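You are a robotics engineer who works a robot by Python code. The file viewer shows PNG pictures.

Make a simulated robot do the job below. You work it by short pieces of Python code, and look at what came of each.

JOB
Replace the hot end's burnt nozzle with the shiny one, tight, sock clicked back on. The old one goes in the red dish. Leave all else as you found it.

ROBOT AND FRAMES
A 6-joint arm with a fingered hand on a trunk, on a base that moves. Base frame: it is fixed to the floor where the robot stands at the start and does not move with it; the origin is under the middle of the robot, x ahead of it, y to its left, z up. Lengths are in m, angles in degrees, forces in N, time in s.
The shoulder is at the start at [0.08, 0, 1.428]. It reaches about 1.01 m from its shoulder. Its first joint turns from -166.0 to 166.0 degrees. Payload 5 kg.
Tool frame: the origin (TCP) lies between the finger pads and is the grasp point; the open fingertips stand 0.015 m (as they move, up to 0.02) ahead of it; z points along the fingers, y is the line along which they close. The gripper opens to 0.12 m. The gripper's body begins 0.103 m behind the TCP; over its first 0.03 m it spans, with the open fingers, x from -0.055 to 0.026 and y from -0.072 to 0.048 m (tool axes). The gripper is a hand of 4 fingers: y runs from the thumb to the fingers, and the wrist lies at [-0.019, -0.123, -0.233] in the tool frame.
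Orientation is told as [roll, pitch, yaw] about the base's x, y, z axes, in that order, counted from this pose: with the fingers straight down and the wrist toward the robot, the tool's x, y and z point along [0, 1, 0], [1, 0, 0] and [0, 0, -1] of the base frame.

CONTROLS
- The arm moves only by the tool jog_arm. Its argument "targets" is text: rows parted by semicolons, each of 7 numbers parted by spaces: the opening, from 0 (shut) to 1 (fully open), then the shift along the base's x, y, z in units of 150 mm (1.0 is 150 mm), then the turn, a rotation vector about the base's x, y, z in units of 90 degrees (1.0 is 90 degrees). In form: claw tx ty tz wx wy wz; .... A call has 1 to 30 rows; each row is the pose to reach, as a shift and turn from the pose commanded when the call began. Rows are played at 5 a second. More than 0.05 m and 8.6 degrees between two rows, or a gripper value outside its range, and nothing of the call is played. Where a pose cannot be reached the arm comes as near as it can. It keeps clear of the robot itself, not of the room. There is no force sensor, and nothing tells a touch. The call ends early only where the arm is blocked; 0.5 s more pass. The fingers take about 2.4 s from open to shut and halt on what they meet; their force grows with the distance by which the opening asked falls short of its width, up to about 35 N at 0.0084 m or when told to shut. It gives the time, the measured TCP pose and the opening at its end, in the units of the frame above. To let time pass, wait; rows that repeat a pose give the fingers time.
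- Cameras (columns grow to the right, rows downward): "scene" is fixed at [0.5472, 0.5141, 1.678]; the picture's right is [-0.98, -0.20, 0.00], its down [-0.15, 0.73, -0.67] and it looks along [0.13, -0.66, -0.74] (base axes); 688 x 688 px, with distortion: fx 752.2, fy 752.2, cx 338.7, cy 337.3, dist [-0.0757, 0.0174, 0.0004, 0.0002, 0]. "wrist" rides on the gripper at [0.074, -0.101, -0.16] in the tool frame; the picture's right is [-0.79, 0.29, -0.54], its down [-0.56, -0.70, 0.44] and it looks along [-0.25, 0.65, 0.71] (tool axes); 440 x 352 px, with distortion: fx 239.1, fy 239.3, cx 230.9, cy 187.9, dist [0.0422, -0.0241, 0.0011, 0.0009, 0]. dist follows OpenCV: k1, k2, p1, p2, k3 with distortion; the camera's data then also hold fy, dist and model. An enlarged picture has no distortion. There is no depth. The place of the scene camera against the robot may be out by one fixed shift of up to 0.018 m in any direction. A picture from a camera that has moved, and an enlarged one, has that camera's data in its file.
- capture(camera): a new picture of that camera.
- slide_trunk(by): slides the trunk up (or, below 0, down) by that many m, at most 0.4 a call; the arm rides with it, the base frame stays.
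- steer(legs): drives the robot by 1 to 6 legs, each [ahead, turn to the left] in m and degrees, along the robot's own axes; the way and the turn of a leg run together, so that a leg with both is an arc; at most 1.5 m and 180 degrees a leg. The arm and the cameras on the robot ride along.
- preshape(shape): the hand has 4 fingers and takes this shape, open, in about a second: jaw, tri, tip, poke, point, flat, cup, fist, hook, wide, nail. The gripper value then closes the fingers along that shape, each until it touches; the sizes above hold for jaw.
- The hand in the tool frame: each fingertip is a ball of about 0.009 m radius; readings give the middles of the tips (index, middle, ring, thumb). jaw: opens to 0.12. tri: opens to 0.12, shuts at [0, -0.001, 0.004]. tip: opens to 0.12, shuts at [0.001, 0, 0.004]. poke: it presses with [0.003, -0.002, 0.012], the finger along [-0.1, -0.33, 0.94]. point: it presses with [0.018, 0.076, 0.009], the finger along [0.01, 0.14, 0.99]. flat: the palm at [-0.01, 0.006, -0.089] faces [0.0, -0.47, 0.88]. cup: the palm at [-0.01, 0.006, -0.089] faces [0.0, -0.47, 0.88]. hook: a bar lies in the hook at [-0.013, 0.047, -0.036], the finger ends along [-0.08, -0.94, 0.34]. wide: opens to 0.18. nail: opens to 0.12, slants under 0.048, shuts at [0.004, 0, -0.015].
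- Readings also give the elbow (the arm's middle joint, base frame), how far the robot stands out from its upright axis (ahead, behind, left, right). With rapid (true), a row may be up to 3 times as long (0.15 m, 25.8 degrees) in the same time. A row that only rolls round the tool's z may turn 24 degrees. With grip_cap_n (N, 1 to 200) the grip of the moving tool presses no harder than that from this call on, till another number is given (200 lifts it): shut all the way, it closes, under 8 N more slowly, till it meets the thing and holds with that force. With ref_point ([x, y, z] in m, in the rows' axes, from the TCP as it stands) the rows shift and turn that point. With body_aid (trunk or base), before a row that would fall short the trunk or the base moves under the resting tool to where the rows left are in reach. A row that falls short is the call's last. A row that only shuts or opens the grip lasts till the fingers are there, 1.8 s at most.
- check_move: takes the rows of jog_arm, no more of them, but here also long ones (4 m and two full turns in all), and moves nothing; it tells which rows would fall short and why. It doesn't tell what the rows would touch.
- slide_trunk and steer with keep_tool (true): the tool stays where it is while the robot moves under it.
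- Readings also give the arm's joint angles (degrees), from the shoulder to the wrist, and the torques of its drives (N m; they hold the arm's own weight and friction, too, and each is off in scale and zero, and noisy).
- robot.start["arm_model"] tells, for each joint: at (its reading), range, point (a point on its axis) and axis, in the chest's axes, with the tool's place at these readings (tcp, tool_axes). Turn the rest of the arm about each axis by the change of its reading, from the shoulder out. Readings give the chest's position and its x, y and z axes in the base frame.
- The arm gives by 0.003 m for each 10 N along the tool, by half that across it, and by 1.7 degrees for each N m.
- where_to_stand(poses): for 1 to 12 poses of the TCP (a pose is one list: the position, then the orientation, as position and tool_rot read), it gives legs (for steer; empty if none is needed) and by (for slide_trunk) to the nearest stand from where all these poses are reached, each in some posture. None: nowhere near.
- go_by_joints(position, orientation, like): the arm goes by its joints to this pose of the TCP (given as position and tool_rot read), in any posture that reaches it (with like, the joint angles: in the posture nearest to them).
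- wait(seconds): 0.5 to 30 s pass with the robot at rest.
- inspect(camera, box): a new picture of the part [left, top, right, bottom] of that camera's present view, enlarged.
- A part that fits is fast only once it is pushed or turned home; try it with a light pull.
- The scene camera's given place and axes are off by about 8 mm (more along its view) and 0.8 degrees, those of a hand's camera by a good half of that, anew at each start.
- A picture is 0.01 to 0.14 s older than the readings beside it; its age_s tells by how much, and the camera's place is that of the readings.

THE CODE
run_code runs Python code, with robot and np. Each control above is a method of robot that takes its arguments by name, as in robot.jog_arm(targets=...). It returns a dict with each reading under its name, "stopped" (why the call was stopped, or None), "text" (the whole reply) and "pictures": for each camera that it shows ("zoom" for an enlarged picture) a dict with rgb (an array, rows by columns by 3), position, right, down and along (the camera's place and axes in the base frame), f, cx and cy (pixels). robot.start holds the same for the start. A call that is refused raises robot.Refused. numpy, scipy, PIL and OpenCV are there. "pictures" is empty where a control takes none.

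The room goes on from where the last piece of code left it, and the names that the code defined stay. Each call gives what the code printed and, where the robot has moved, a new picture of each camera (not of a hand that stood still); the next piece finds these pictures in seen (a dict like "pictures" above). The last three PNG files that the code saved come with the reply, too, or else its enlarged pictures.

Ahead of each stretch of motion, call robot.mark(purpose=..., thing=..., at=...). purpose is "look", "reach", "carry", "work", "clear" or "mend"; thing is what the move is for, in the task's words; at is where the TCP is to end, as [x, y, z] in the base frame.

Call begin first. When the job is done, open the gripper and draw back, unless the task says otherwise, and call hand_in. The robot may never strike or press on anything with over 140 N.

Request:
begin()

```text
The code runs in /workdir/runs/start0.
time_s: 0.0
position: [0.3806, -0.6273, 1.0529]
tool_rot: [-0.1, 0.1, -0.1]
width: 0.1198
shape: jaw
fingertips: [[0.0075, 0.0683, 0.0041], [-0.014, 0.0692, 0.0057], [-0.0361, 0.0697, 0.0001], [0.0001, -0.0685, 0.0024]]
joint angles: [74.7, 50.6, 0.0, 60.6, 35.9, -98.1, -65.3]
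joint torques: [0.59, 30.25, 1.01, 12.08, 0.9, 0.53, 0.0]
elbow: [0.1684, -0.3263, 1.1959]
trunk travel left (down, up): [-0.707, 0.133]
robot x, y, heading: [-0.0012, -0.0003, 0.2]
stands out: [0.472, 0.296, 0.338, 0.698]
chest position: [-0.0001, 0.0005, 1.4272]
chest axes: [[1.0, 0.0, -0.0001], [0.0, 1.0, 0.0002], [0.0001, -0.0002, 1.0]]
at 0 s; pictures: scene, wrist
```

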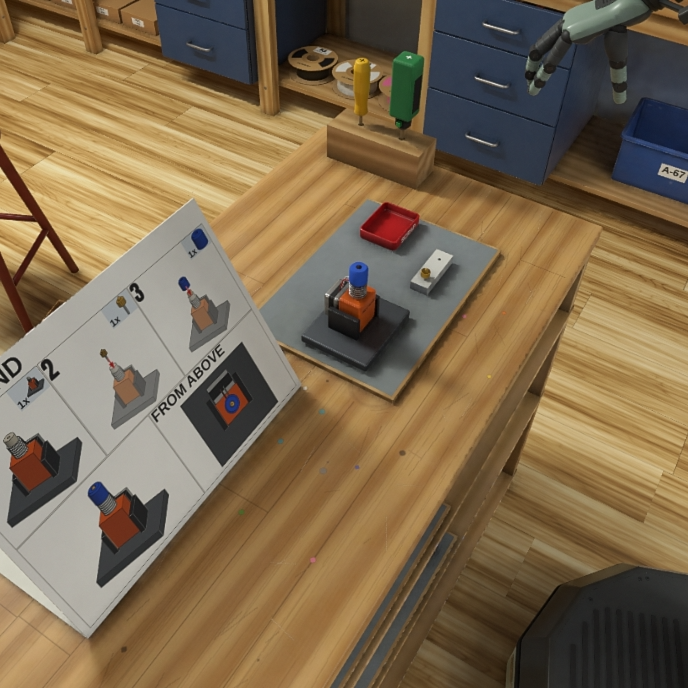

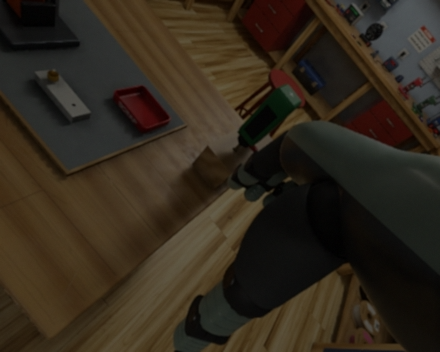

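```python
import json
print({k:v for k,v in robot.start.items() if k not in ('pictures',)})
for k,v in robot.start['pictures'].items():
    print(k,{a:b for a,b in v.items() if a!='rgb'})
from PIL import Image
def zoom(cam,box,name):
    r=robot.inspect(camera=cam,box=box)
    p=r['pictures']['zoom']
    Image.fromarray(p['rgb']).save(name)
    return p
z1=zoom('scene',[290,240,430,380],'z1.png')
z2=zoom('scene',[0,190,330,640],'z2.png')
z3=zoom('scene',[310,40,460,190],'z3.png')
print({a:b for a,b in z1.items() if a!='rgb'},z1['rgb'].shape)
```

```text
{'stopped': None, 'text': 'time_s: 0.0\nposition: [0.3806, -0.6273, 1.0529]\ntool_rot: [-0.1, 0.1, -0.1]\nwidth: 0.1198\nshape: jaw\nfingertips: [[0.0075, 0.0683, 0.0041], [-0.014, 0.0692, 0.0057], [-0.0361, 0.0697, 0.0001], [0.0001, -0.0685, 0.0024]]\njoint angles: [74.7, 50.6, 0.0, 60.6, 35.9, -98.1, -65.3]\njoint torques: [0.59, 30.25, 1.01, 12.08, 0.9, 0.53, 0.0]\nelbow: [0.1684, -0.3263, 1.1959]\ntrunk travel left (down, up): [-0.707, 0.133]\nrobot x, y, heading: [-0.0012, -0.0003, 0.2]\nstands out: [0.472, 0.296, 0.338, 0.698]\nchest position: [-0.0001, 0.0005, 1.4272]\nchest axes: [[1.0, 0.0, -0.0001], [0.0, 1.0, 0.0002], [0.0001, -0.0002, 1.0]]', 'time_s': 0.0, 'position': [0.3806, -0.6273, 1.0529], 'tool_rot': [-0.1, 0.1, -0.1], 'width': 0.1198, 'shape': 'jaw', 'fingertips': [[0.0075, 0.0683, 0.0041], [-0.014, 0.0692, 0.0057], [-0.0361, 0.0697, 0.0001], [0.0001, -0.0685, 0.0024]], 'joint angles': [74.7, 50.6, 0.0, 60.6, 35.9, -98.1, -65.3], 'joint torques': [0.59, 30.25, 1.01, 12.08, 0.9, 0.53, 0.0], 'elbow': [0.1684, -0.3263, 1.1959], 'trunk travel left (down, up)': [-0.707, 0.133], 'robot x, y, heading': [-0.0012, -0.0003, 0.2], 'stands out': [0.472, 0.296, 0.338, 0.698], 'chest position': [-0.0001, 0.0005, 1.4272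], 'chest axes': [[1.0, 0.0, -0.0001], [0.0, 1.0, 0.0002], [0.0001, -0.0002, 1.0]], 'arm_model': {'at': [74.67, 50.59, 0.0, 60.59, 35.87, -98.05, -65.27], 'range': [[-164.0, 164.0], [-66.0, 124.0], [0.0, 0.0], [2.0, 147.0], [-164.0, 164.0], [-115.0, 115.0], [-172.0, 172.0]], 'point': [[0.0799, 0.0004, 0.1051], [0.0799, 0.0003, 0.0001], [0.1049, -0.0907, -0.0774], [0.1696, -0.3268, -0.2284], [0.2001, -0.4381, -0.2251], [0.2571, -0.6459, -0.1416], [0.2992, -0.6459, -0.1975]], 'axis': [[0.0001, -0.0002, -1.0], [-0.9644, -0.2644, 0.0], [0.0, 0.0, 0.0], [-0.9644, -0.2644, 0.0], [0.2465, -0.8992, 0.3616], [-0.7255, -0.4186, -0.5463], [0.6017, -0.0004, -0.7987]], 'slides': [False, False, False, False, False, False, False], 'tcp': [0.38, -0.6266, -0.3746], 'tool_axes': [[0.0, 1.0, -0.0005], [1.0, 0.0, -0.0002], [-0.0002, -0.0005, -1.0]]}}
scene {'position': array([0.5472, 0.5141, 1.678 ]), 'right': array([-0.9801, -0.1987,  0.    ]), 'down': array([-0.1477,  0.7285, -0.6689]), 'along': array([ 0.1329, -0.6556, -0.7434]), 'f': 752.2, 'cx': 338.7, 'cy': 337.3, 'fy': 752.2, 'dist': array([-0.0757,  0.0174,  0.0004,  0.0002,  0.    ]), 'model': 'radial', 'age_s': 0.07}
wrist {'position': array([ 0.2794, -0.5512,  1.2131]), 'right': array([ 0.2885, -0.7892,  0.5421]), 'down': array([-0.7007, -0.5599, -0.4421]), 'along': array([ 0.6524, -0.2523, -0.7146]), 'f': 239.1, 'cx': 230.9, 'cy': 187.9, 'fy': 239.3, 'dist': array([ 0.0422, -0.0241,  0.0011,  0.0009,  0.    ]), 'model': 'radial', 'age_s': 0.04}
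{'position': array([0.5472, 0.5141, 1.678 ]), 'right': array([-0.9801, -0.1987,  0.    ]), 'down': array([-0.1477,  0.7285, -0.6689]), 'along': array([ 0.1329, -0.6556, -0.7434]), 'f': 3689.1, 'cx': 239.0, 'cy': 478.2, 'age_s': 0.07} (688, 688, 3)
at 0 s; pictures: z1.png, z2.png, z3.png
```

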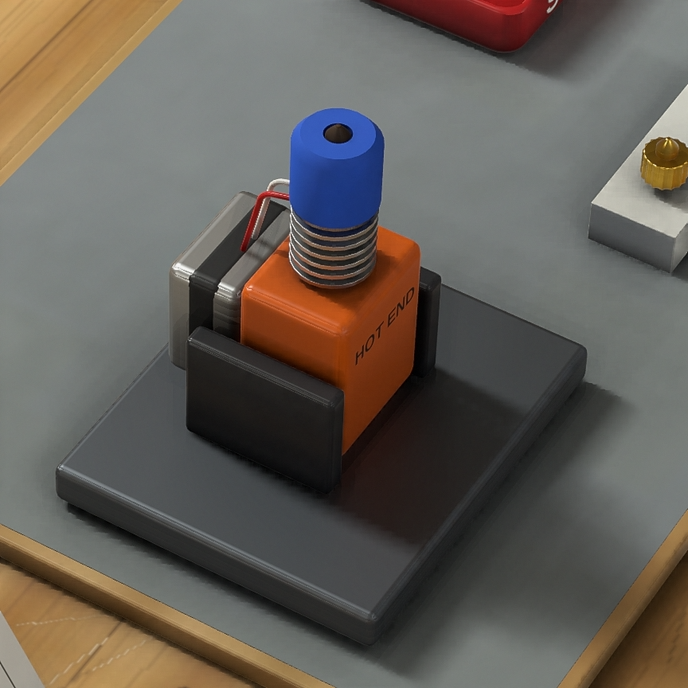

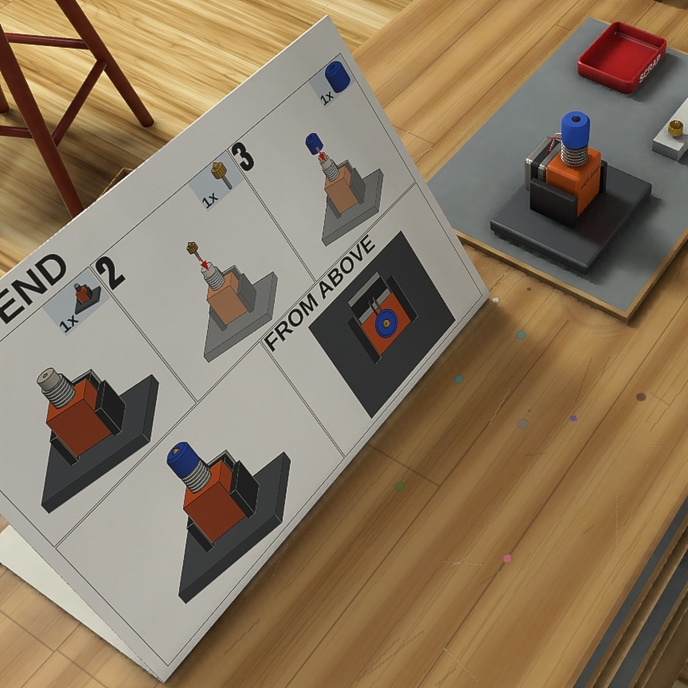

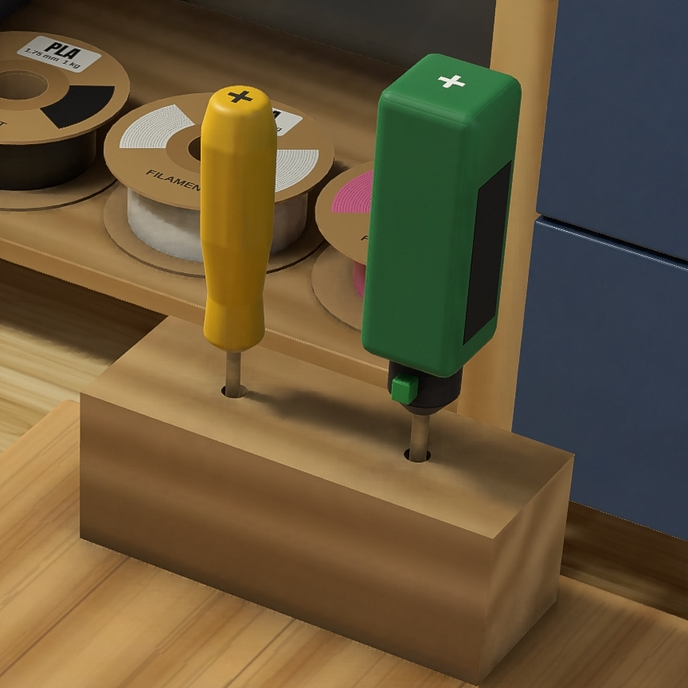

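```python
z4=zoom('scene',[400,235,465,300],'z1.png')
z5=zoom('scene',[80,215,240,375],'z2.png')
z6=zoom('wrist',[0,0,200,160],'z3.png')
```

```text
at 0 s; pictures: z1.png, z2.png, z3.png
```

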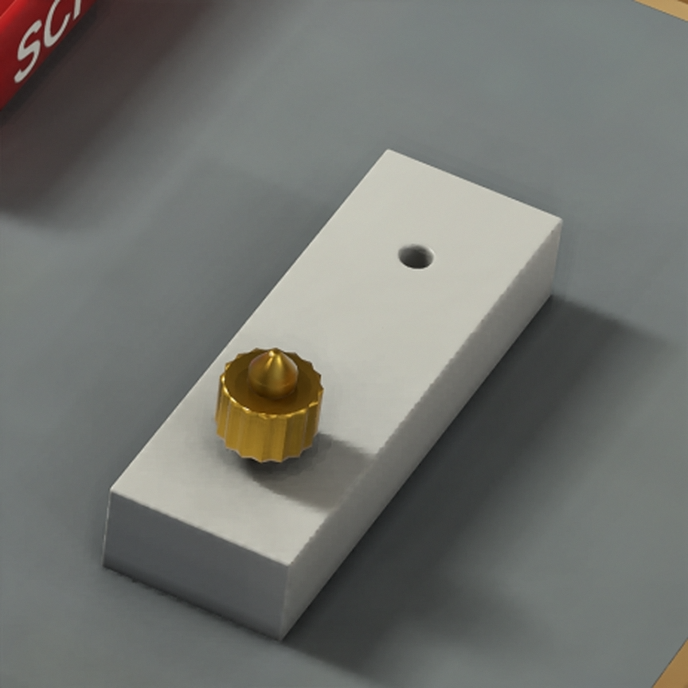

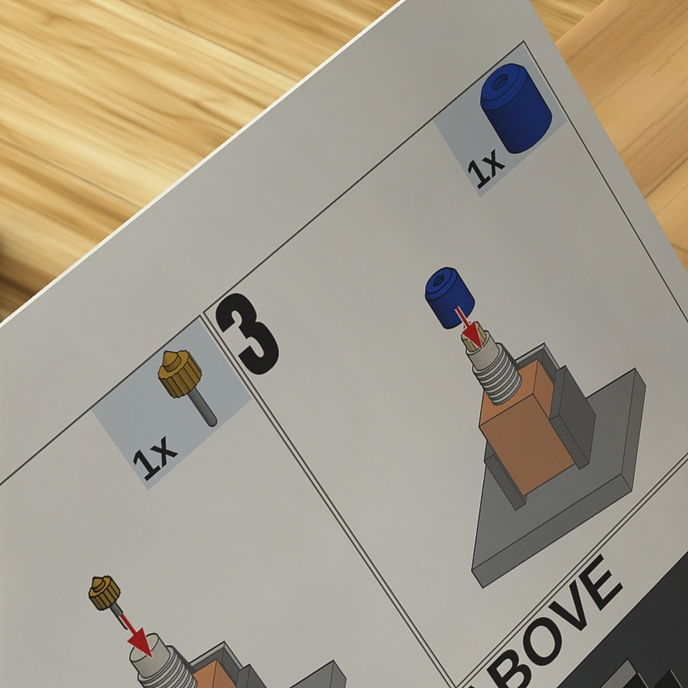

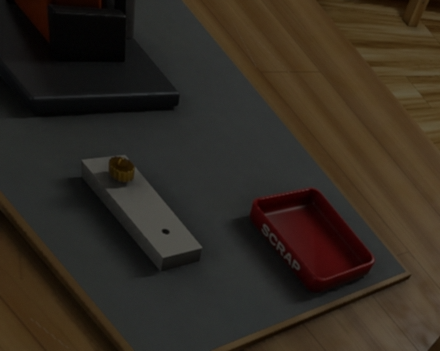

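```python
import cv2
from scipy.spatial.transform import Rotation as Rot
def ray(p,u,v):
    if 'dist' in p and p.get('dist') is not None:
        K=np.array([[p['f'],0,p['cx']],[0,p.get('fy',p['f']),p['cy']],[0,0,1.]])
        xy=cv2.undistortPoints(np.array([[[u,v]]],float),K,np.array(p['dist'],float))[0,0]
    else:
        xy=[(u-p['cx'])/p['f'],(v-p['cy'])/p['f']]
    d=np.array(p['along'])+xy[0]*np.array(p['right'])+xy[1]*np.array(p['down'])
    return np.array(p['position'],float),d/np.linalg.norm(d)
def tri(*rs):
    A=np.zeros((3,3));b=np.zeros(3)
    for o,d in rs:
        M=np.eye(3)-np.outer(d,d);A+=M;b+=M@o
    x=np.linalg.solve(A,b)
    return x,[float(np.linalg.norm(np.cross(x-o,d))) for o,d in rs]
def onz(p,u,v,z):
    o,d=ray(p,u,v);return o+d*(z-o[2])/d[2]
def proj(p,X):
    X=np.array(X,float)-p['position']
    c=np.array([X@p['right'],X@p['down'],X@p['along']])
    if 'dist' in p and p.get('dist') is not None:
        K=np.array([[p['f'],0,p['cx']],[0,p.get('fy',p['f']),p['cy']],[0,0,1.]])
        return cv2.projectPoints(c[None],np.zeros(3),np.zeros(3),K,np.array(p['dist'],float))[0][0,0]
    return np.array([p['cx']+p['f']*c[0]/c[2],p['cy']+p['f']*c[1]/c[2]])
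def save(p,name,gain=1.0,scale=1):
    a=np.clip(255*(p['rgb']/255.)**(1/gain),0,255).astype(np.uint8)
    im=Image.fromarray(a)
    if scale!=1: im=im.resize((im.width*scale,im.height*scale),Image.LANCZOS)
    im.save(name)
np.set_printoptions(precision=4,suppress=True)
w1=zoom('wrist',[25,60,105,124],'z1.png'); save(w1,'z1.png',1.8,2)
s1=zoom('scene',[325,252,391,318],'z2.png')
s2=zoom('scene',[345,185,435,275],'z3.png')
```

```text
at 0 s; pictures: z1.png, z2.png, z3.png
```

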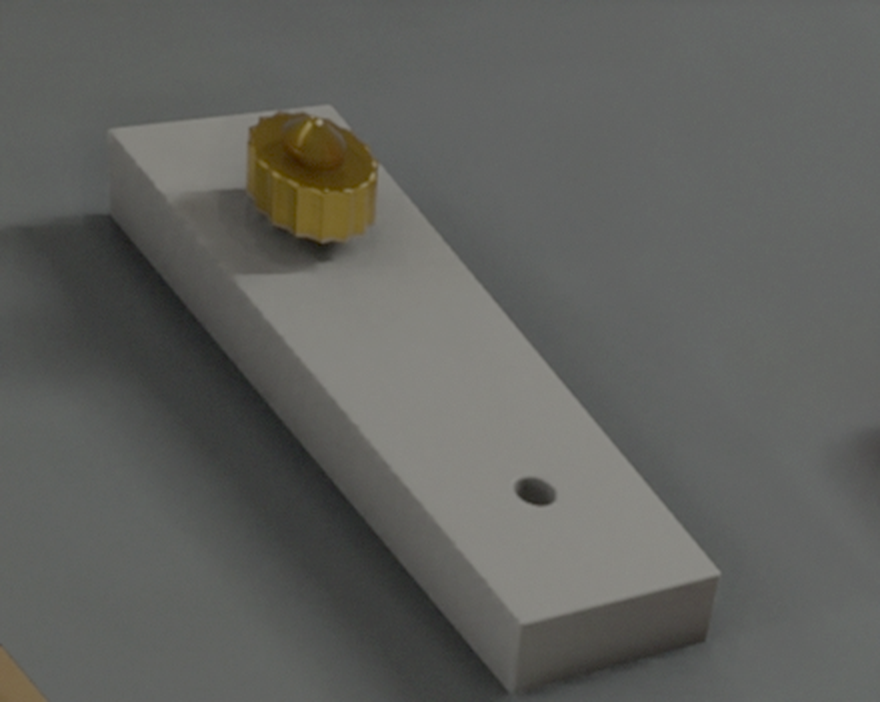

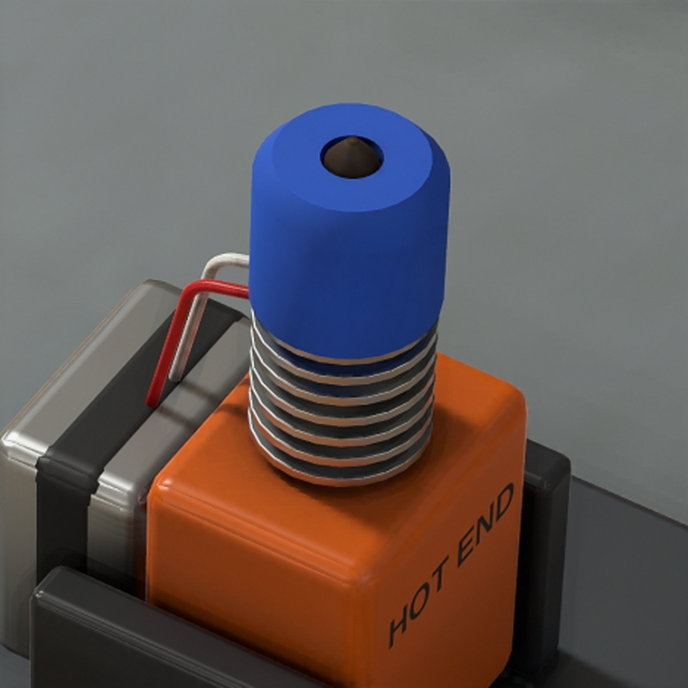

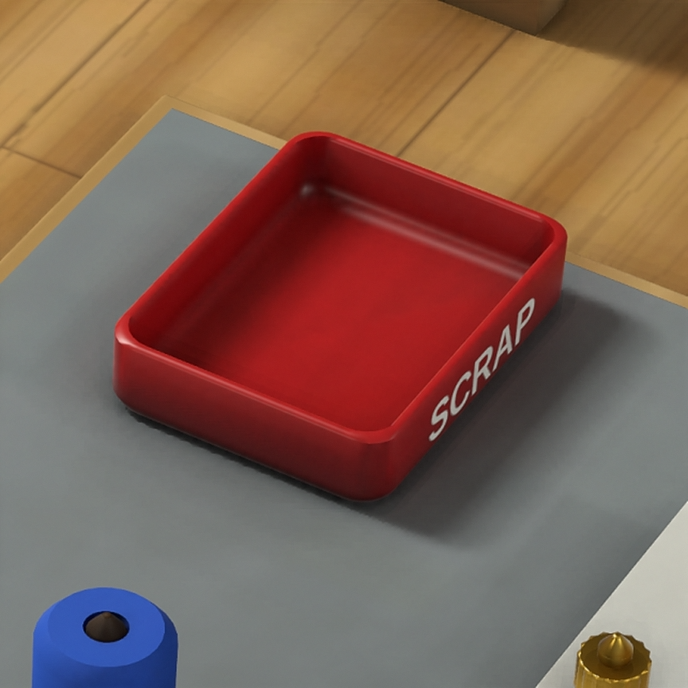

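```python
pairs={'hole':((416,256),(536,491)),'tip':((275,350),(316,119)),'c1':((388,150),(719,573)),'c2':((562,218),(521,624)),'c3':((289,565),(109,130)),'c4':((111,490),(331,105)),'c2b':((553,294),(513,692)),'c3b':((283,639),(111,215))}
for k,(a,b) in pairs.items():
    print(k,*tri(ray(z4,*a),ray(w1,(b[0]+.5)/2-.5,(b[1]+.5)/2-.5)))
S0=robot.start['pictures']['scene'];W0=robot.start['pictures']['wrist']
print('mat corner',tri(ray(s2,166,96),ray(z6,411,275)))
print('mat corner2',tri(ray(S0,501,249),ray(W0,68,173)))
w2=zoom('wrist',[0,0,100,80],'z1.png'); save(w2,'z1.png',1.8,2)
save(W0,'z2.png',1.8,2)
```

```text
hole [ 0.5575 -0.384   0.8707] [0.011928977708428599, 0.011928977708428464]
tip [ 0.5748 -0.3378  0.8899] [0.012061054189033214, 0.012061054189033233]
c1 [ 0.5645 -0.4072  0.8702] [0.012012244307336903, 0.012012244307336693]
c2 [ 0.5367 -0.3973  0.8706] [0.011888776856274316, 0.01188877685627433]
c3 [ 0.5678 -0.3143  0.8708] [0.012084052338772019, 0.012084052338772255]
c4 [ 0.5955 -0.3242  0.8707] [0.012099047196917609, 0.012099047196917624]
c2b [ 0.5364 -0.3973  0.8556] [0.011651427313991587, 0.011651427313991495]
c3b [ 0.5673 -0.3145  0.8558] [0.012101320067940635, 0.012101320067940789]
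mat corner (array([ 0.7031, -0.5375,  0.8508]), [0.013057966199855999, 0.013057966199856193])
mat corner2 (array([ 0.4609, -0.4477,  0.8566]), [0.01113937157028105, 0.011139371570281048])
at 0 s; pictures: z1.png, z2.png
```

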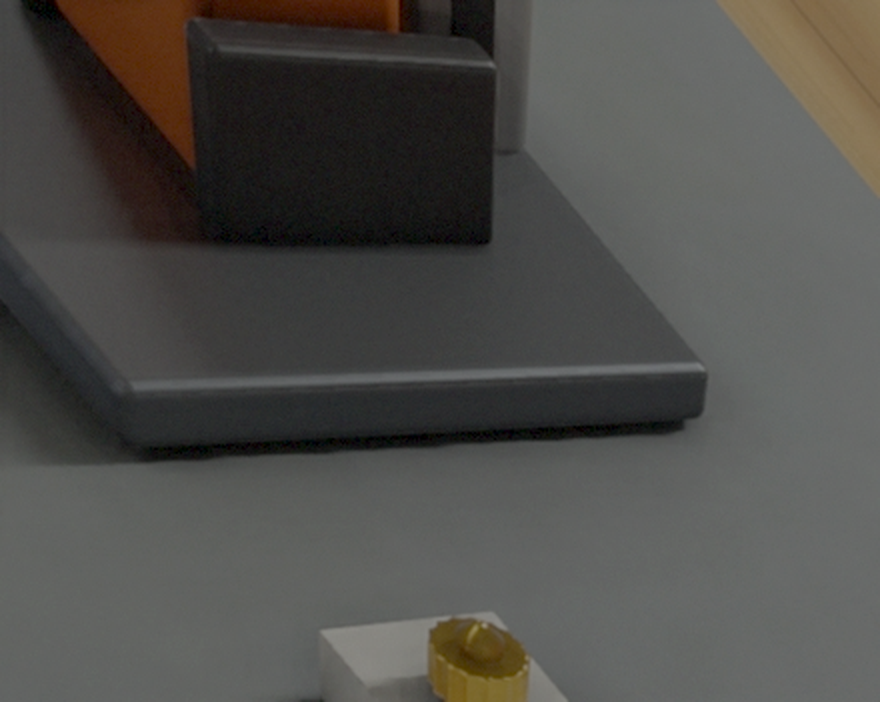

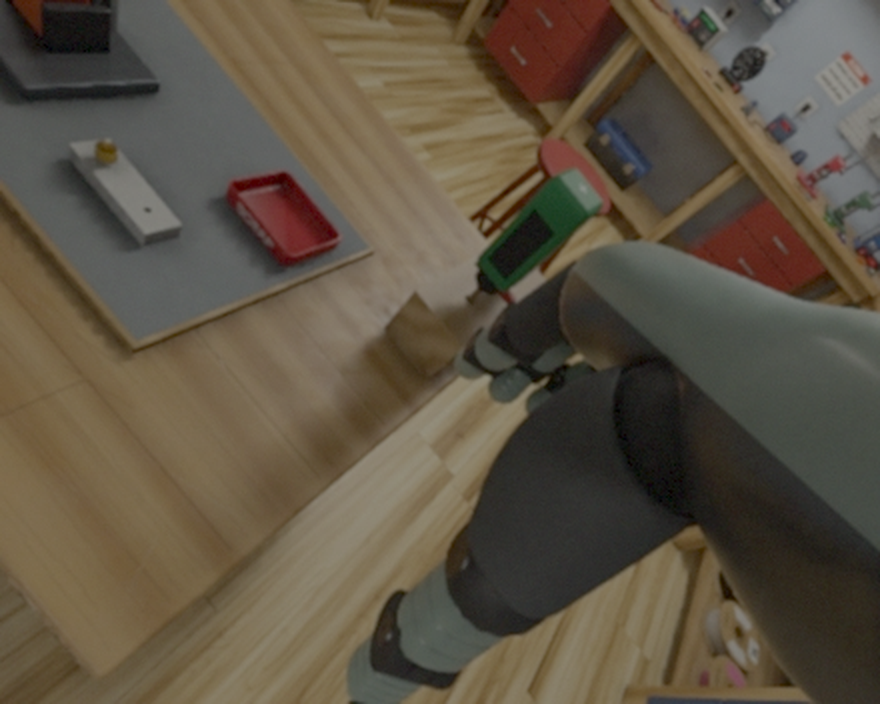

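```python
R0=np.array([[0,1,0],[1,0,0],[0,0,-1.]]).T
def Rtool(rpy): return Rot.from_euler('xyz',rpy,degrees=True).as_matrix()@R0
def tips(r): return np.array(r['position'])+np.array(r['fingertips'])@Rtool(r['tool_rot']).T
hs=zoom('scene',[515,10,645,140],'z1.png')
im=hs['rgb'].copy()
for t in tips(robot.start):
    u=proj(hs,t);print(t,u); cv2.circle(im,tuple(int(round(x)) for x in u),int(0.009*hs['f']/np.linalg.norm(t-hs['position'])),(255,0,0),1)
Image.fromarray(im).save('z1.png')
hw=zoom('wrist',[160,150,320,352],'z2.png')
im=np.clip(255*(hw['rgb']/255.)**(1/1.8),0,255).astype(np.uint8)
for t in tips(robot.start):
    u=proj(hw,t);print(t,u); cv2.circle(im,tuple(int(round(x)) for x in u),int(0.009*hw['f']/np.linalg.norm(t-hw['position'])),(255,0,0),1)
Image.fromarray(im).resize((im.shape[1]*2,im.shape[0]*2)).save('z2.png')
for n,uv in dict(cardBR=(303,388),cardBL=(88,638),tableC=(601,228),tableN=(335,680),matN=(395,402),base1=(366,367),base2=(303,341),base3=(410,317)).items():
    print(n,onz(S0,*uv,0.852))
for z in [0.95,0.96,0.97,0.98]: print('sock',z,onz(s1,352,157,z))
for z in [1.0,1.05,1.1,1.15]: print('cardtop',z,onz(S0,193,198,z))
```

```text
[ 0.4489 -0.6199  1.0487] [121.4744 456.7091]
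[ 0.4498 -0.6414  1.0471] [119.3041 426.4082]
[ 0.4502 -0.6635  1.0527] [122.8656 375.5566]
[ 0.3121 -0.6271  1.0506] [566.9133 484.8547]
[ 0.4489 -0.6199  1.0487] [228.2308  53.4618]
[ 0.4498 -0.6414  1.0471] [254.8607  74.0591]
[ 0.4502 -0.6635  1.0527] [288.6441  89.8101]
[ 0.3121 -0.6271  1.0506] [153.738  312.3851]
cardBR [ 0.7247 -0.1113  0.852 ]
cardBL [0.8772 0.2775 0.852 ]
tableC [ 0.3029 -0.552   0.852 ]
tableN [0.6018 0.2648 0.852 ]
matN [ 0.5954 -0.1127  0.852 ]
base1 [ 0.6454 -0.1662  0.852 ]
base2 [ 0.7449 -0.1967  0.852 ]
base3 [ 0.5972 -0.2764  0.852 ]
sock 0.95 [ 0.676  -0.2654  0.95  ]
sock 0.96 [ 0.6743 -0.2547  0.96  ]
sock 0.97 [ 0.6725 -0.244   0.97  ]
sock 0.98 [ 0.6707 -0.2333  0.98  ]
cardtop 1.0 [ 0.9322 -0.3105  1.    ]
cardtop 1.05 [ 0.9038 -0.2497  1.05  ]
cardtop 1.1 [ 0.8754 -0.1889  1.1   ]
cardtop 1.15 [ 0.847  -0.1281  1.15  ]
at 0 s; pictures: z1.png, z2.png
```

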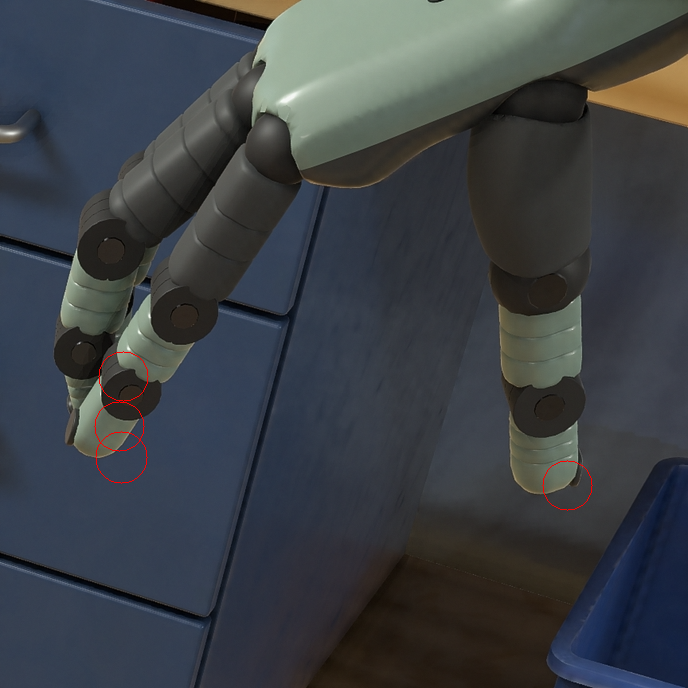

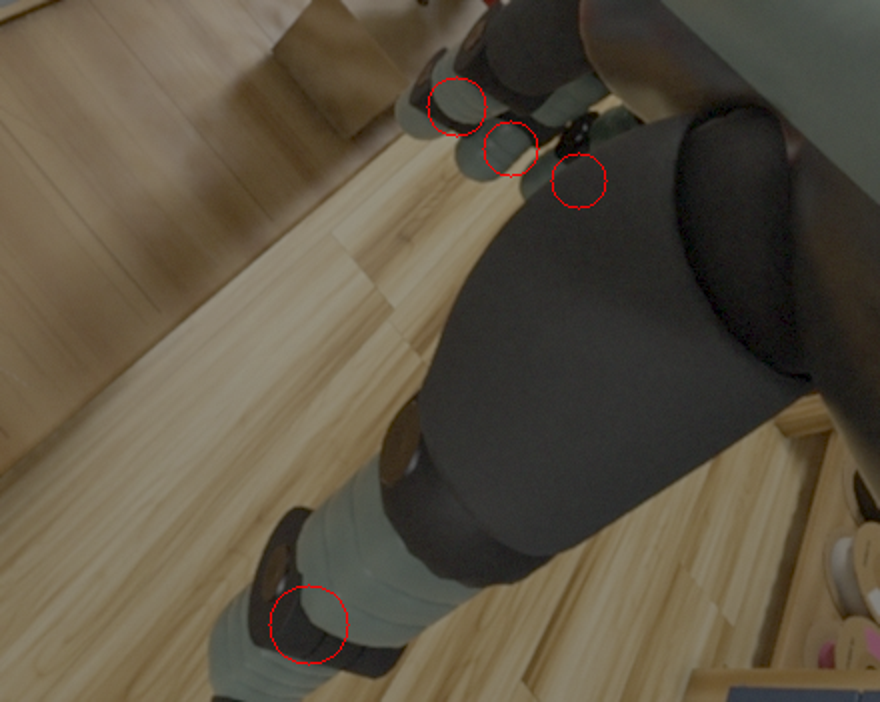

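```python
AM=robot.start['arm_model']
from scipy.optimize import least_squares
def fk(q,chest=(0,0.0005,1.4272),pts=False):
    T=np.eye(4);P=[]
    for i in range(7):
        a=np.array(AM['axis'][i]);p=np.array(AM['point'][i])
        P.append((T@np.r_[p,1])[:3]+chest)
        if np.linalg.norm(a)<.5: continue
        R=Rot.from_rotvec(a/np.linalg.norm(a)*np.radians(q[i]-AM['at'][i])).as_matrix()
        M=np.eye(4);M[:3,:3]=R;M[:3,3]=p-R@p;T=T@M
    pos=(T@np.r_[AM['tcp'],1])[:3]+chest;R=T[:3,:3]@np.array(AM['tool_axes']).T
    return (pos,R,P) if pts else (pos,R)
idx=[0,1,3,4,5,6];rng=np.array(AM['range'])[idx]
def ik(pos,R,q0,chest=(0,0.0005,1.4272)):
    def f(x):
        q=np.zeros(7);q[idx]=x;p,Rr=fk(q,chest)
        return np.r_[(p-pos)*100,Rot.from_matrix(Rr@R.T).as_rotvec()*30]
    s=least_squares(f,np.clip(np.array(q0)[idx],rng[:,0]+1e-3,rng[:,1]-1e-3),bounds=(rng[:,0],rng[:,1]))
    q=np.zeros(7);q[idx]=s.x;return q,np.linalg.norm(s.fun)
H=np.array([0.665,-0.24,0.965])
for dz in [0,0.12]:
    ch=(0,0.0005,1.4272+dz)
    print('trunk',dz)
    q=np.array(AM['at']);p0=np.array(robot.start['position'])
    for s in np.linspace(0,1,8): q,e=ik(p0+(H-p0)*s,Rtool([0,0,0]),q,ch)
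    qc=q
    for sg in [1,-1]:
        q=qc
        for y in range(0,200,10):
            q,e=ik(H,Rtool([0,0,sg*y]),q,ch)
            if y%20==0 or e>0.01: print(sg*y,q.round(0),round(e,3))
            if e>0.01:break
```

```text
trunk 0
0 [ 29.  26.   0.  92.  17. -84. -26.] 0.0
20 [ 32.  30.   0.  84.  28. -89. -46.] 0.0
40 [ 34.  36.   0.  73.  36. -96. -65.] 0.0
60 [  33.   43.    0.   60.   38. -103.  -85.] 0.0
80 [  32.   52.    0.   42.   36. -107. -105.] 0.0
100 [  30.   67.    0.   12.   28. -102. -129.] 0.417
0 [ 29.  26.   0.  92.  17. -84. -26.] 0.0
-20 [ 25.  23.   0.  96.   3. -82.  -5.] 0.0
-40 [ 20.  23.   0.  96. -12. -84.  17.] 0.0
-60 [ 16.  25.   0.  92. -25. -89.  38.] 0.0
-80 [ 13.  29.   0.  85. -34. -97.  58.] 0.0
-100 [  11.   35.    0.   75.  -39. -105.   77.] 0.0
-120 [  11.   42.    0.   62.  -38. -113.   96.] 0.0
-130 [  12.   47.    0.   54.  -36. -115.  107.] 0.065
trunk 0.12
0 [ 29.  22.   0.  77.  19. -67. -32.] 0.0
20 [ 32.  27.   0.  68.  30. -73. -55.] 0.0
40 [ 34.  35.   0.  55.  36. -80. -77.] 0.0
60 [ 33.  46.   0.  35.  37. -85. -98.] 0.0
70 [  33.   57.    0.   12.   36.  -80. -113.] 0.24
0 [ 29.  22.   0.  77.  19. -67. -32.] 0.0
-20 [ 25.  19.   0.  81.   3. -63.  -6.] 0.0
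-40 [ 20.  19.   0.  81. -13. -66.  21.] 0.0
-60 [ 16.  21.   0.  78. -26. -72.  46.] 0.0
-80 [ 13.  26.   0.  70. -34. -82.  68.] 0.0
-100 [ 11.  34.   0.  57. -37. -90.  88.] 0.0
-120 [ 11.  44.   0.  39. -35. -95. 110.] 0.0
-140 [ 12.  57.   0.  12. -28. -92. 132.] 1.207
at 0 s; pictures: none, as the robot has not moved
```

```python
CMD={'p':np.array([0.3803,-0.6268,1.0527]),'yaw':0.0,'g':1.0}
LOG=[]
def show(r):
    print('t',r['time_s'],'pos',r['position'],'rot',r['tool_rot'],'w',r['width'],'stopped',r['stopped'])
    print('  cmd',CMD['p'],round(CMD['yaw'],1),'err mm',((np.array(r['position'])-CMD['p'])*1000).round(1))
    print('  tips',r['fingertips']);print('  q',r['joint angles'],'tau',r['joint torques'])
def play(rows,**kw):
    # rows: absolute (g,p,yaw)
    txt=';'.join('%.4f %.5f %.5f %.5f 0 0 %.5f'%(g,*((np.array(p)-CMD['p'])/0.15),(y-CMD['yaw'])/90) for g,p,y in rows)
    r=robot.jog_arm(targets=txt,**kw)
    CMD.update(g=rows[-1][0],p=np.array(rows[-1][1],float),yaw=rows[-1][2])
    LOG.append((dict(CMD),r));show(r)
    if r['stopped']: print(r['text'])
    return r
def seg(a,b,step=0.03,dy=8.0,n=None,ease=True):
    g0,p0,y0=a;g1,p1,y1=b;p0=np.array(p0,float);p1=np.array(p1,float)
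    if n is None: n=max(1,int(np.ceil(max(np.linalg.norm(p1-p0)/step,abs(y1-y0)/dy)-1e-9)))
    return [(g0+(g1-g0)*s,p0+(p1-p0)*s,y0+(y1-y0)*s) for s in np.arange(1,n+1)/n]
def cur(): return (CMD['g'],CMD['p'].copy(),CMD['yaw'])
robot.mark(purpose='reach',thing='sock',at=[0.665,-0.24,0.965])
r=robot.preshape(shape='tri');show(r)
r=play(seg(cur(),(0.7,[0.53,-0.41,1.07],-15),step=0.032))
rA=r
print(r['pictures'].keys())
```

```text
t 0.9 pos [0.3805, -0.6273, 1.053] rot [-0.1, 0.1, -0.1] w 0.1184 stopped None
  cmd [ 0.3803 -0.6268  1.0527] 0.0 err mm [ 0.2 -0.5  0.3]
  tips [[0.0109, 0.0678, 0.0044], [-0.0108, 0.0691, 0.0053], [-0.0331, -0.0094, -0.063], [0.0001, -0.0697, 0.0018]]
  q [74.7, 50.6, 0.0, 60.6, 35.9, -98.1, -65.3] tau [1.4, 29.84, 0.99, 12.04, 0.87, 0.45, 0.04]
t 3.2 pos [0.5308, -0.4104, 1.0693] rot [-0.2, 0.0, -15.1] w 0.0722 stopped None
  cmd [ 0.53 -0.41  1.07] -15.0 err mm [ 0.8 -0.4 -0.7]
  tips [[0.0104, 0.0468, 0.0045], [-0.0112, 0.0443, 0.0043], [-0.033, -0.0085, -0.067], [0.0006, -0.0412, 0.004]]
  q [50.5, 30.5, 0.0, 103.3, 20.7, -101.3, -25.3] tau [1.26, 22.83, 1.45, 11.73, 0.27, 1.17, -0.05]
dict_keys([])
at 3 s; pictures: scene, wrist
```

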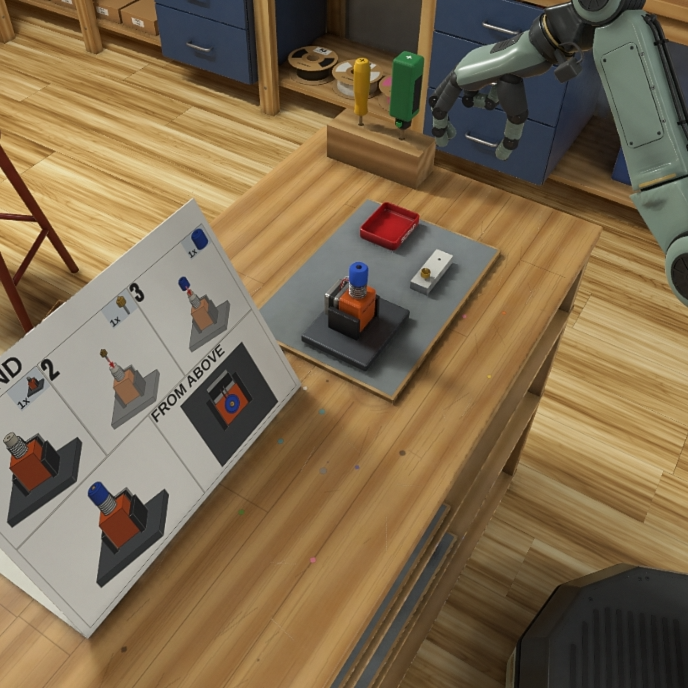

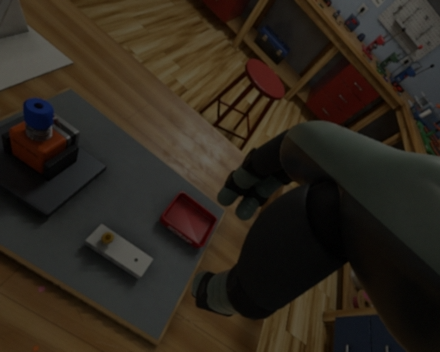

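```python
WA=seen['wrist'];SA=seen['scene']
print({a:b for a,b in WA.items() if a!='rgb'})
a1=zoom('wrist',[0,88,100,168],'z1.png'); save(a1,'z1.png',1.8,2)
a2=zoom('wrist',[76,214,162,283],'z2.png'); save(a2,'z2.png',1.8,2)
a3=zoom('scene',[420,60,540,180],'z3.png')
```

```text
{'position': array([ 0.451 , -0.3109,  1.2319]), 'right': array([ 0.0709, -0.8354,  0.545 ]), 'down': array([-0.8224, -0.3582, -0.442 ]), 'along': array([ 0.5644, -0.4168, -0.7124]), 'f': 239.1, 'cx': 230.9, 'cy': 187.9, 'fy': 239.3, 'dist': array([ 0.0422, -0.0241,  0.0011,  0.0009,  0.    ]), 'model': 'radial', 'age_s': 0.025}
at 3 s; pictures: z1.png, z2.png, z3.png
```

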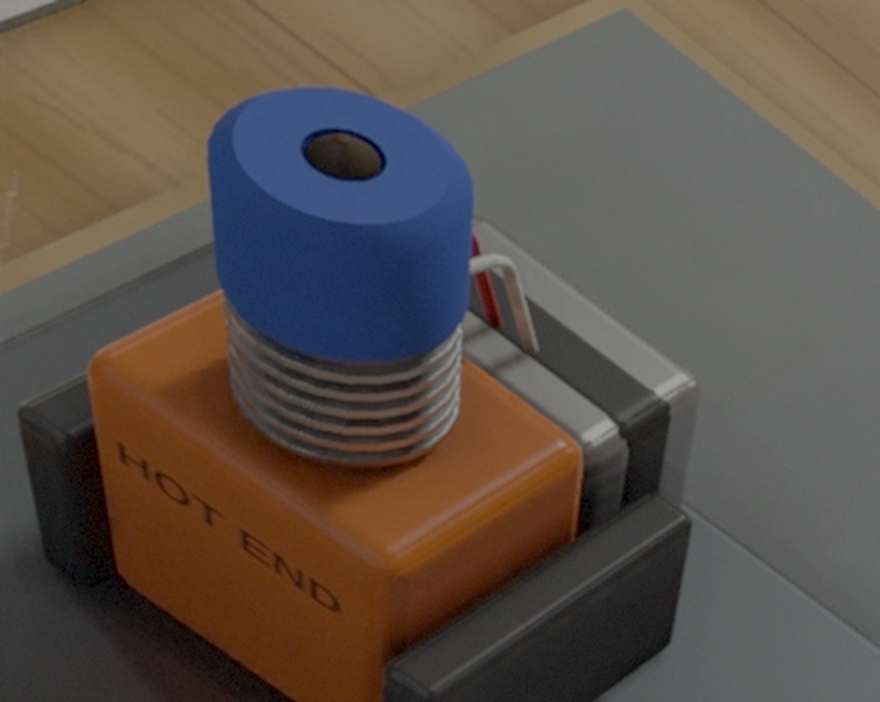

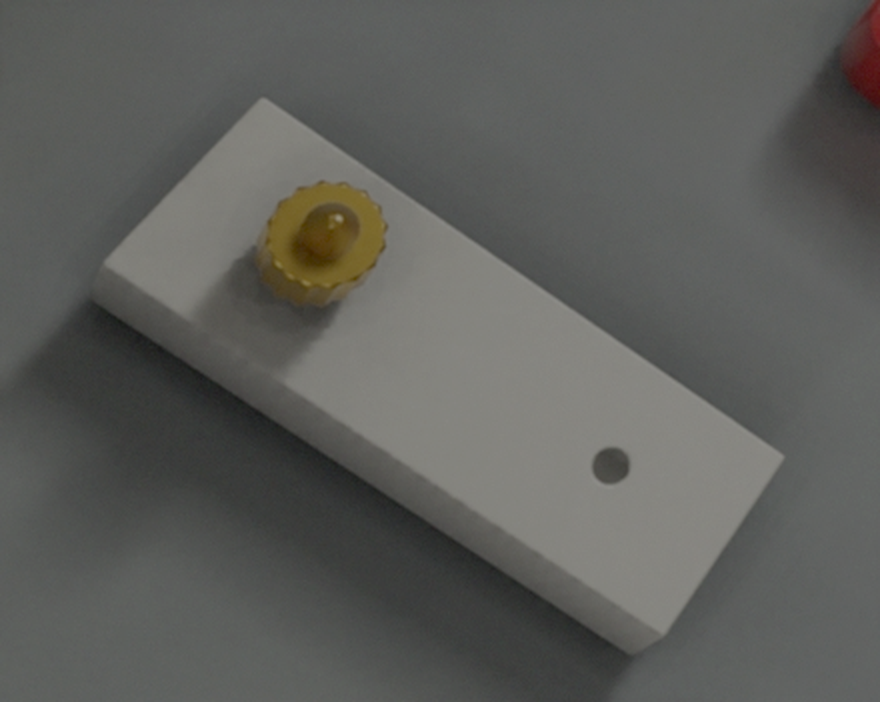

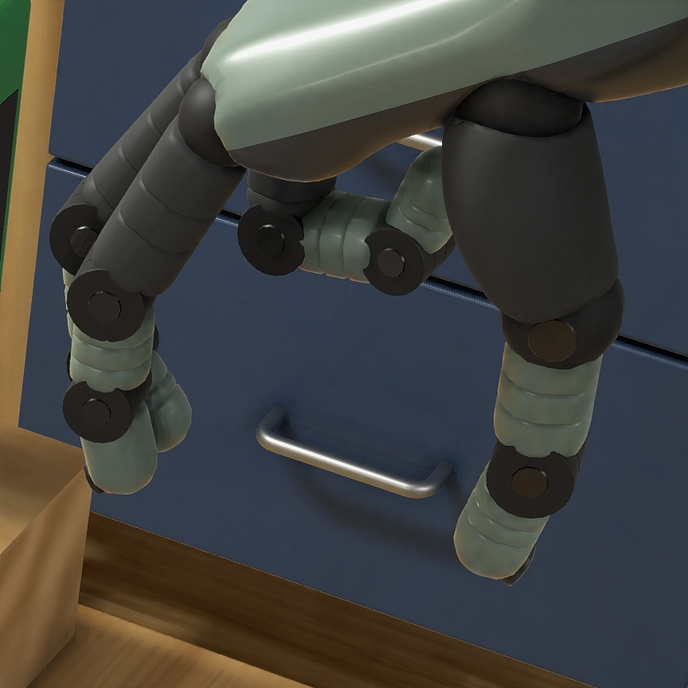

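```python
a4=zoom('wrist',[130,155,330,345],'z1.png')
def overlay(p,r,name,gain=1.8,scale=2,extra=()):
    im=np.clip(255*(p['rgb']/255.)**(1/gain),0,255).astype(np.uint8)
    im=cv2.resize(im,None,fx=scale,fy=scale,interpolation=cv2.INTER_CUBIC)
    if r is not None:
      for t in tips(r):
        u=(proj(p,t)+.5)*scale-.5; cv2.circle(im,tuple(int(round(x)) for x in u),int(scale*0.009*p['f']/np.linalg.norm(t-p['position'])),(255,0,0),1)
    for t in extra:
        u=(proj(p,t)+.5)*scale-.5; cv2.drawMarker(im,tuple(int(round(x)) for x in u),(0,255,0),cv2.MARKER_CROSS,12,1)
    Image.fromarray(im).save(name)
overlay(a4,rA,'z1.png')
overlay(a3,rA,'z2.png',1,1)
save(WA,'z3.png',1.8,2)
```

```text
at 3 s; pictures: z1.png, z2.png, z3.png
```

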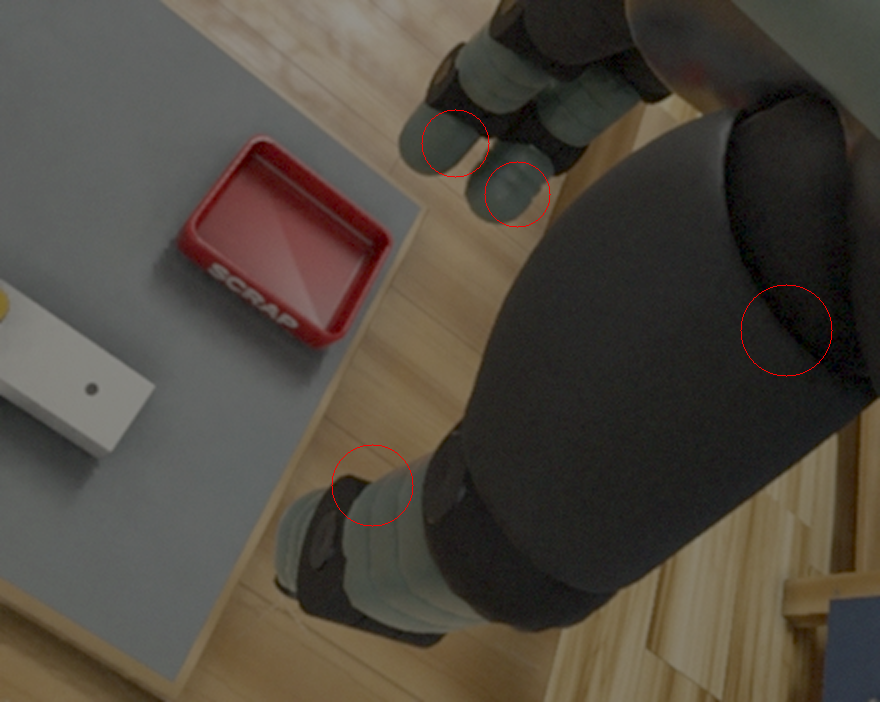

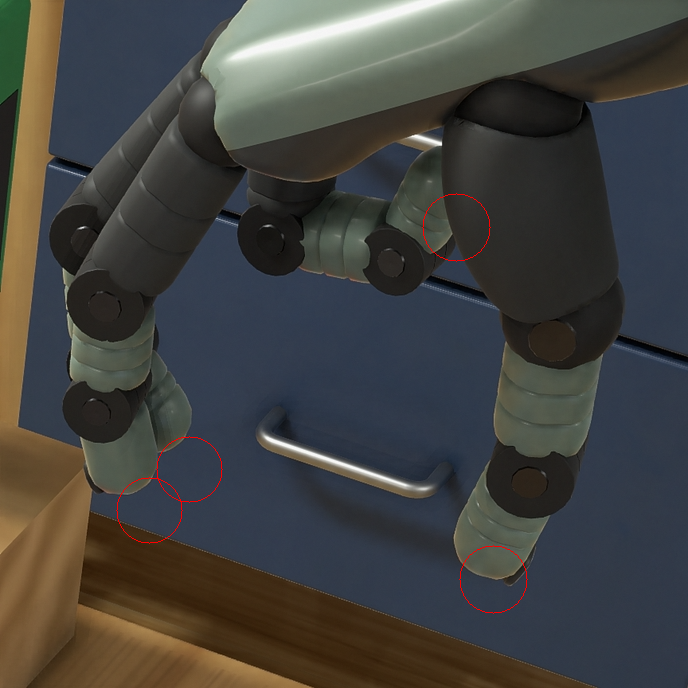

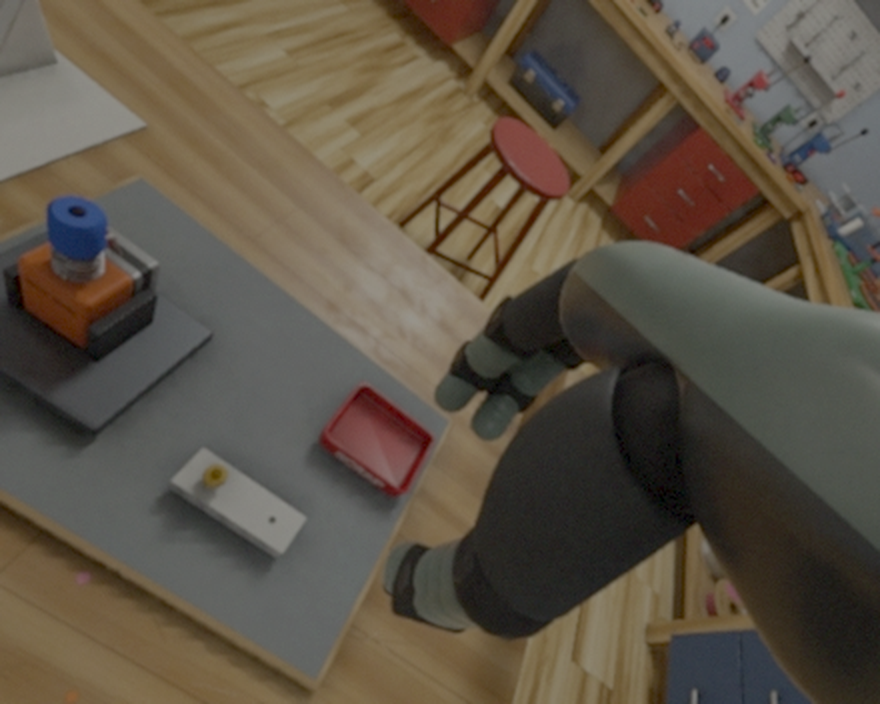

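```python
r=robot.capture(camera='wrist');print(r['text'])
r=robot.inspect(camera='scene',box=[420,60,540,180]);print(r['text'])
```

```text
taken
5.56 times; it has an f, cx and cy of its own
at 3 s; pictures: 022_zoom.png
```

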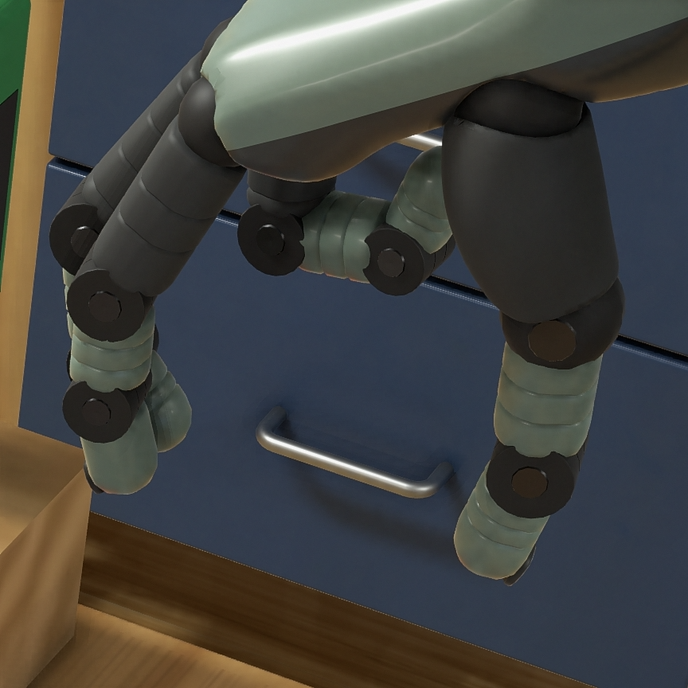

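```python
r=robot.wait(seconds=0.5);show(r);rA2=r
a4=zoom('wrist',[130,155,330,345],'z1.png');overlay(a4,rA2,'z1.png')
a3=zoom('scene',[420,60,540,180],'z2.png');overlay(a3,rA2,'z2.png',1,1)
print(a4['position'],a1['position'],a4['along'],a1['along'])
```

```text
t 4.0 pos [0.5291, -0.4096, 1.0712] rot [-0.1, -0.1, -15.2] w 0.0833 stopped None
  cmd [ 0.53 -0.41  1.07] -15.0 err mm [-0.9  0.4  1.2]
  tips [[0.011, 0.0514, 0.0056], [-0.0114, 0.0503, 0.0045], [-0.0329, -0.0084, -0.0655], [0.0002, -0.0521, 0.0038]]
  q [50.6, 30.5, 0.0, 103.2, 20.8, -101.3, -25.3] tau [-0.03, 23.64, 0.75, 11.92, 0.3, 1.12, -0.05]
[ 0.4515 -0.3117  1.2304] [ 0.4507 -0.3113  1.2318] [ 0.5644 -0.415  -0.7135] [ 0.5652 -0.4155 -0.7126]
at 4 s; pictures: scene, wrist, z1.png, z2.png
```

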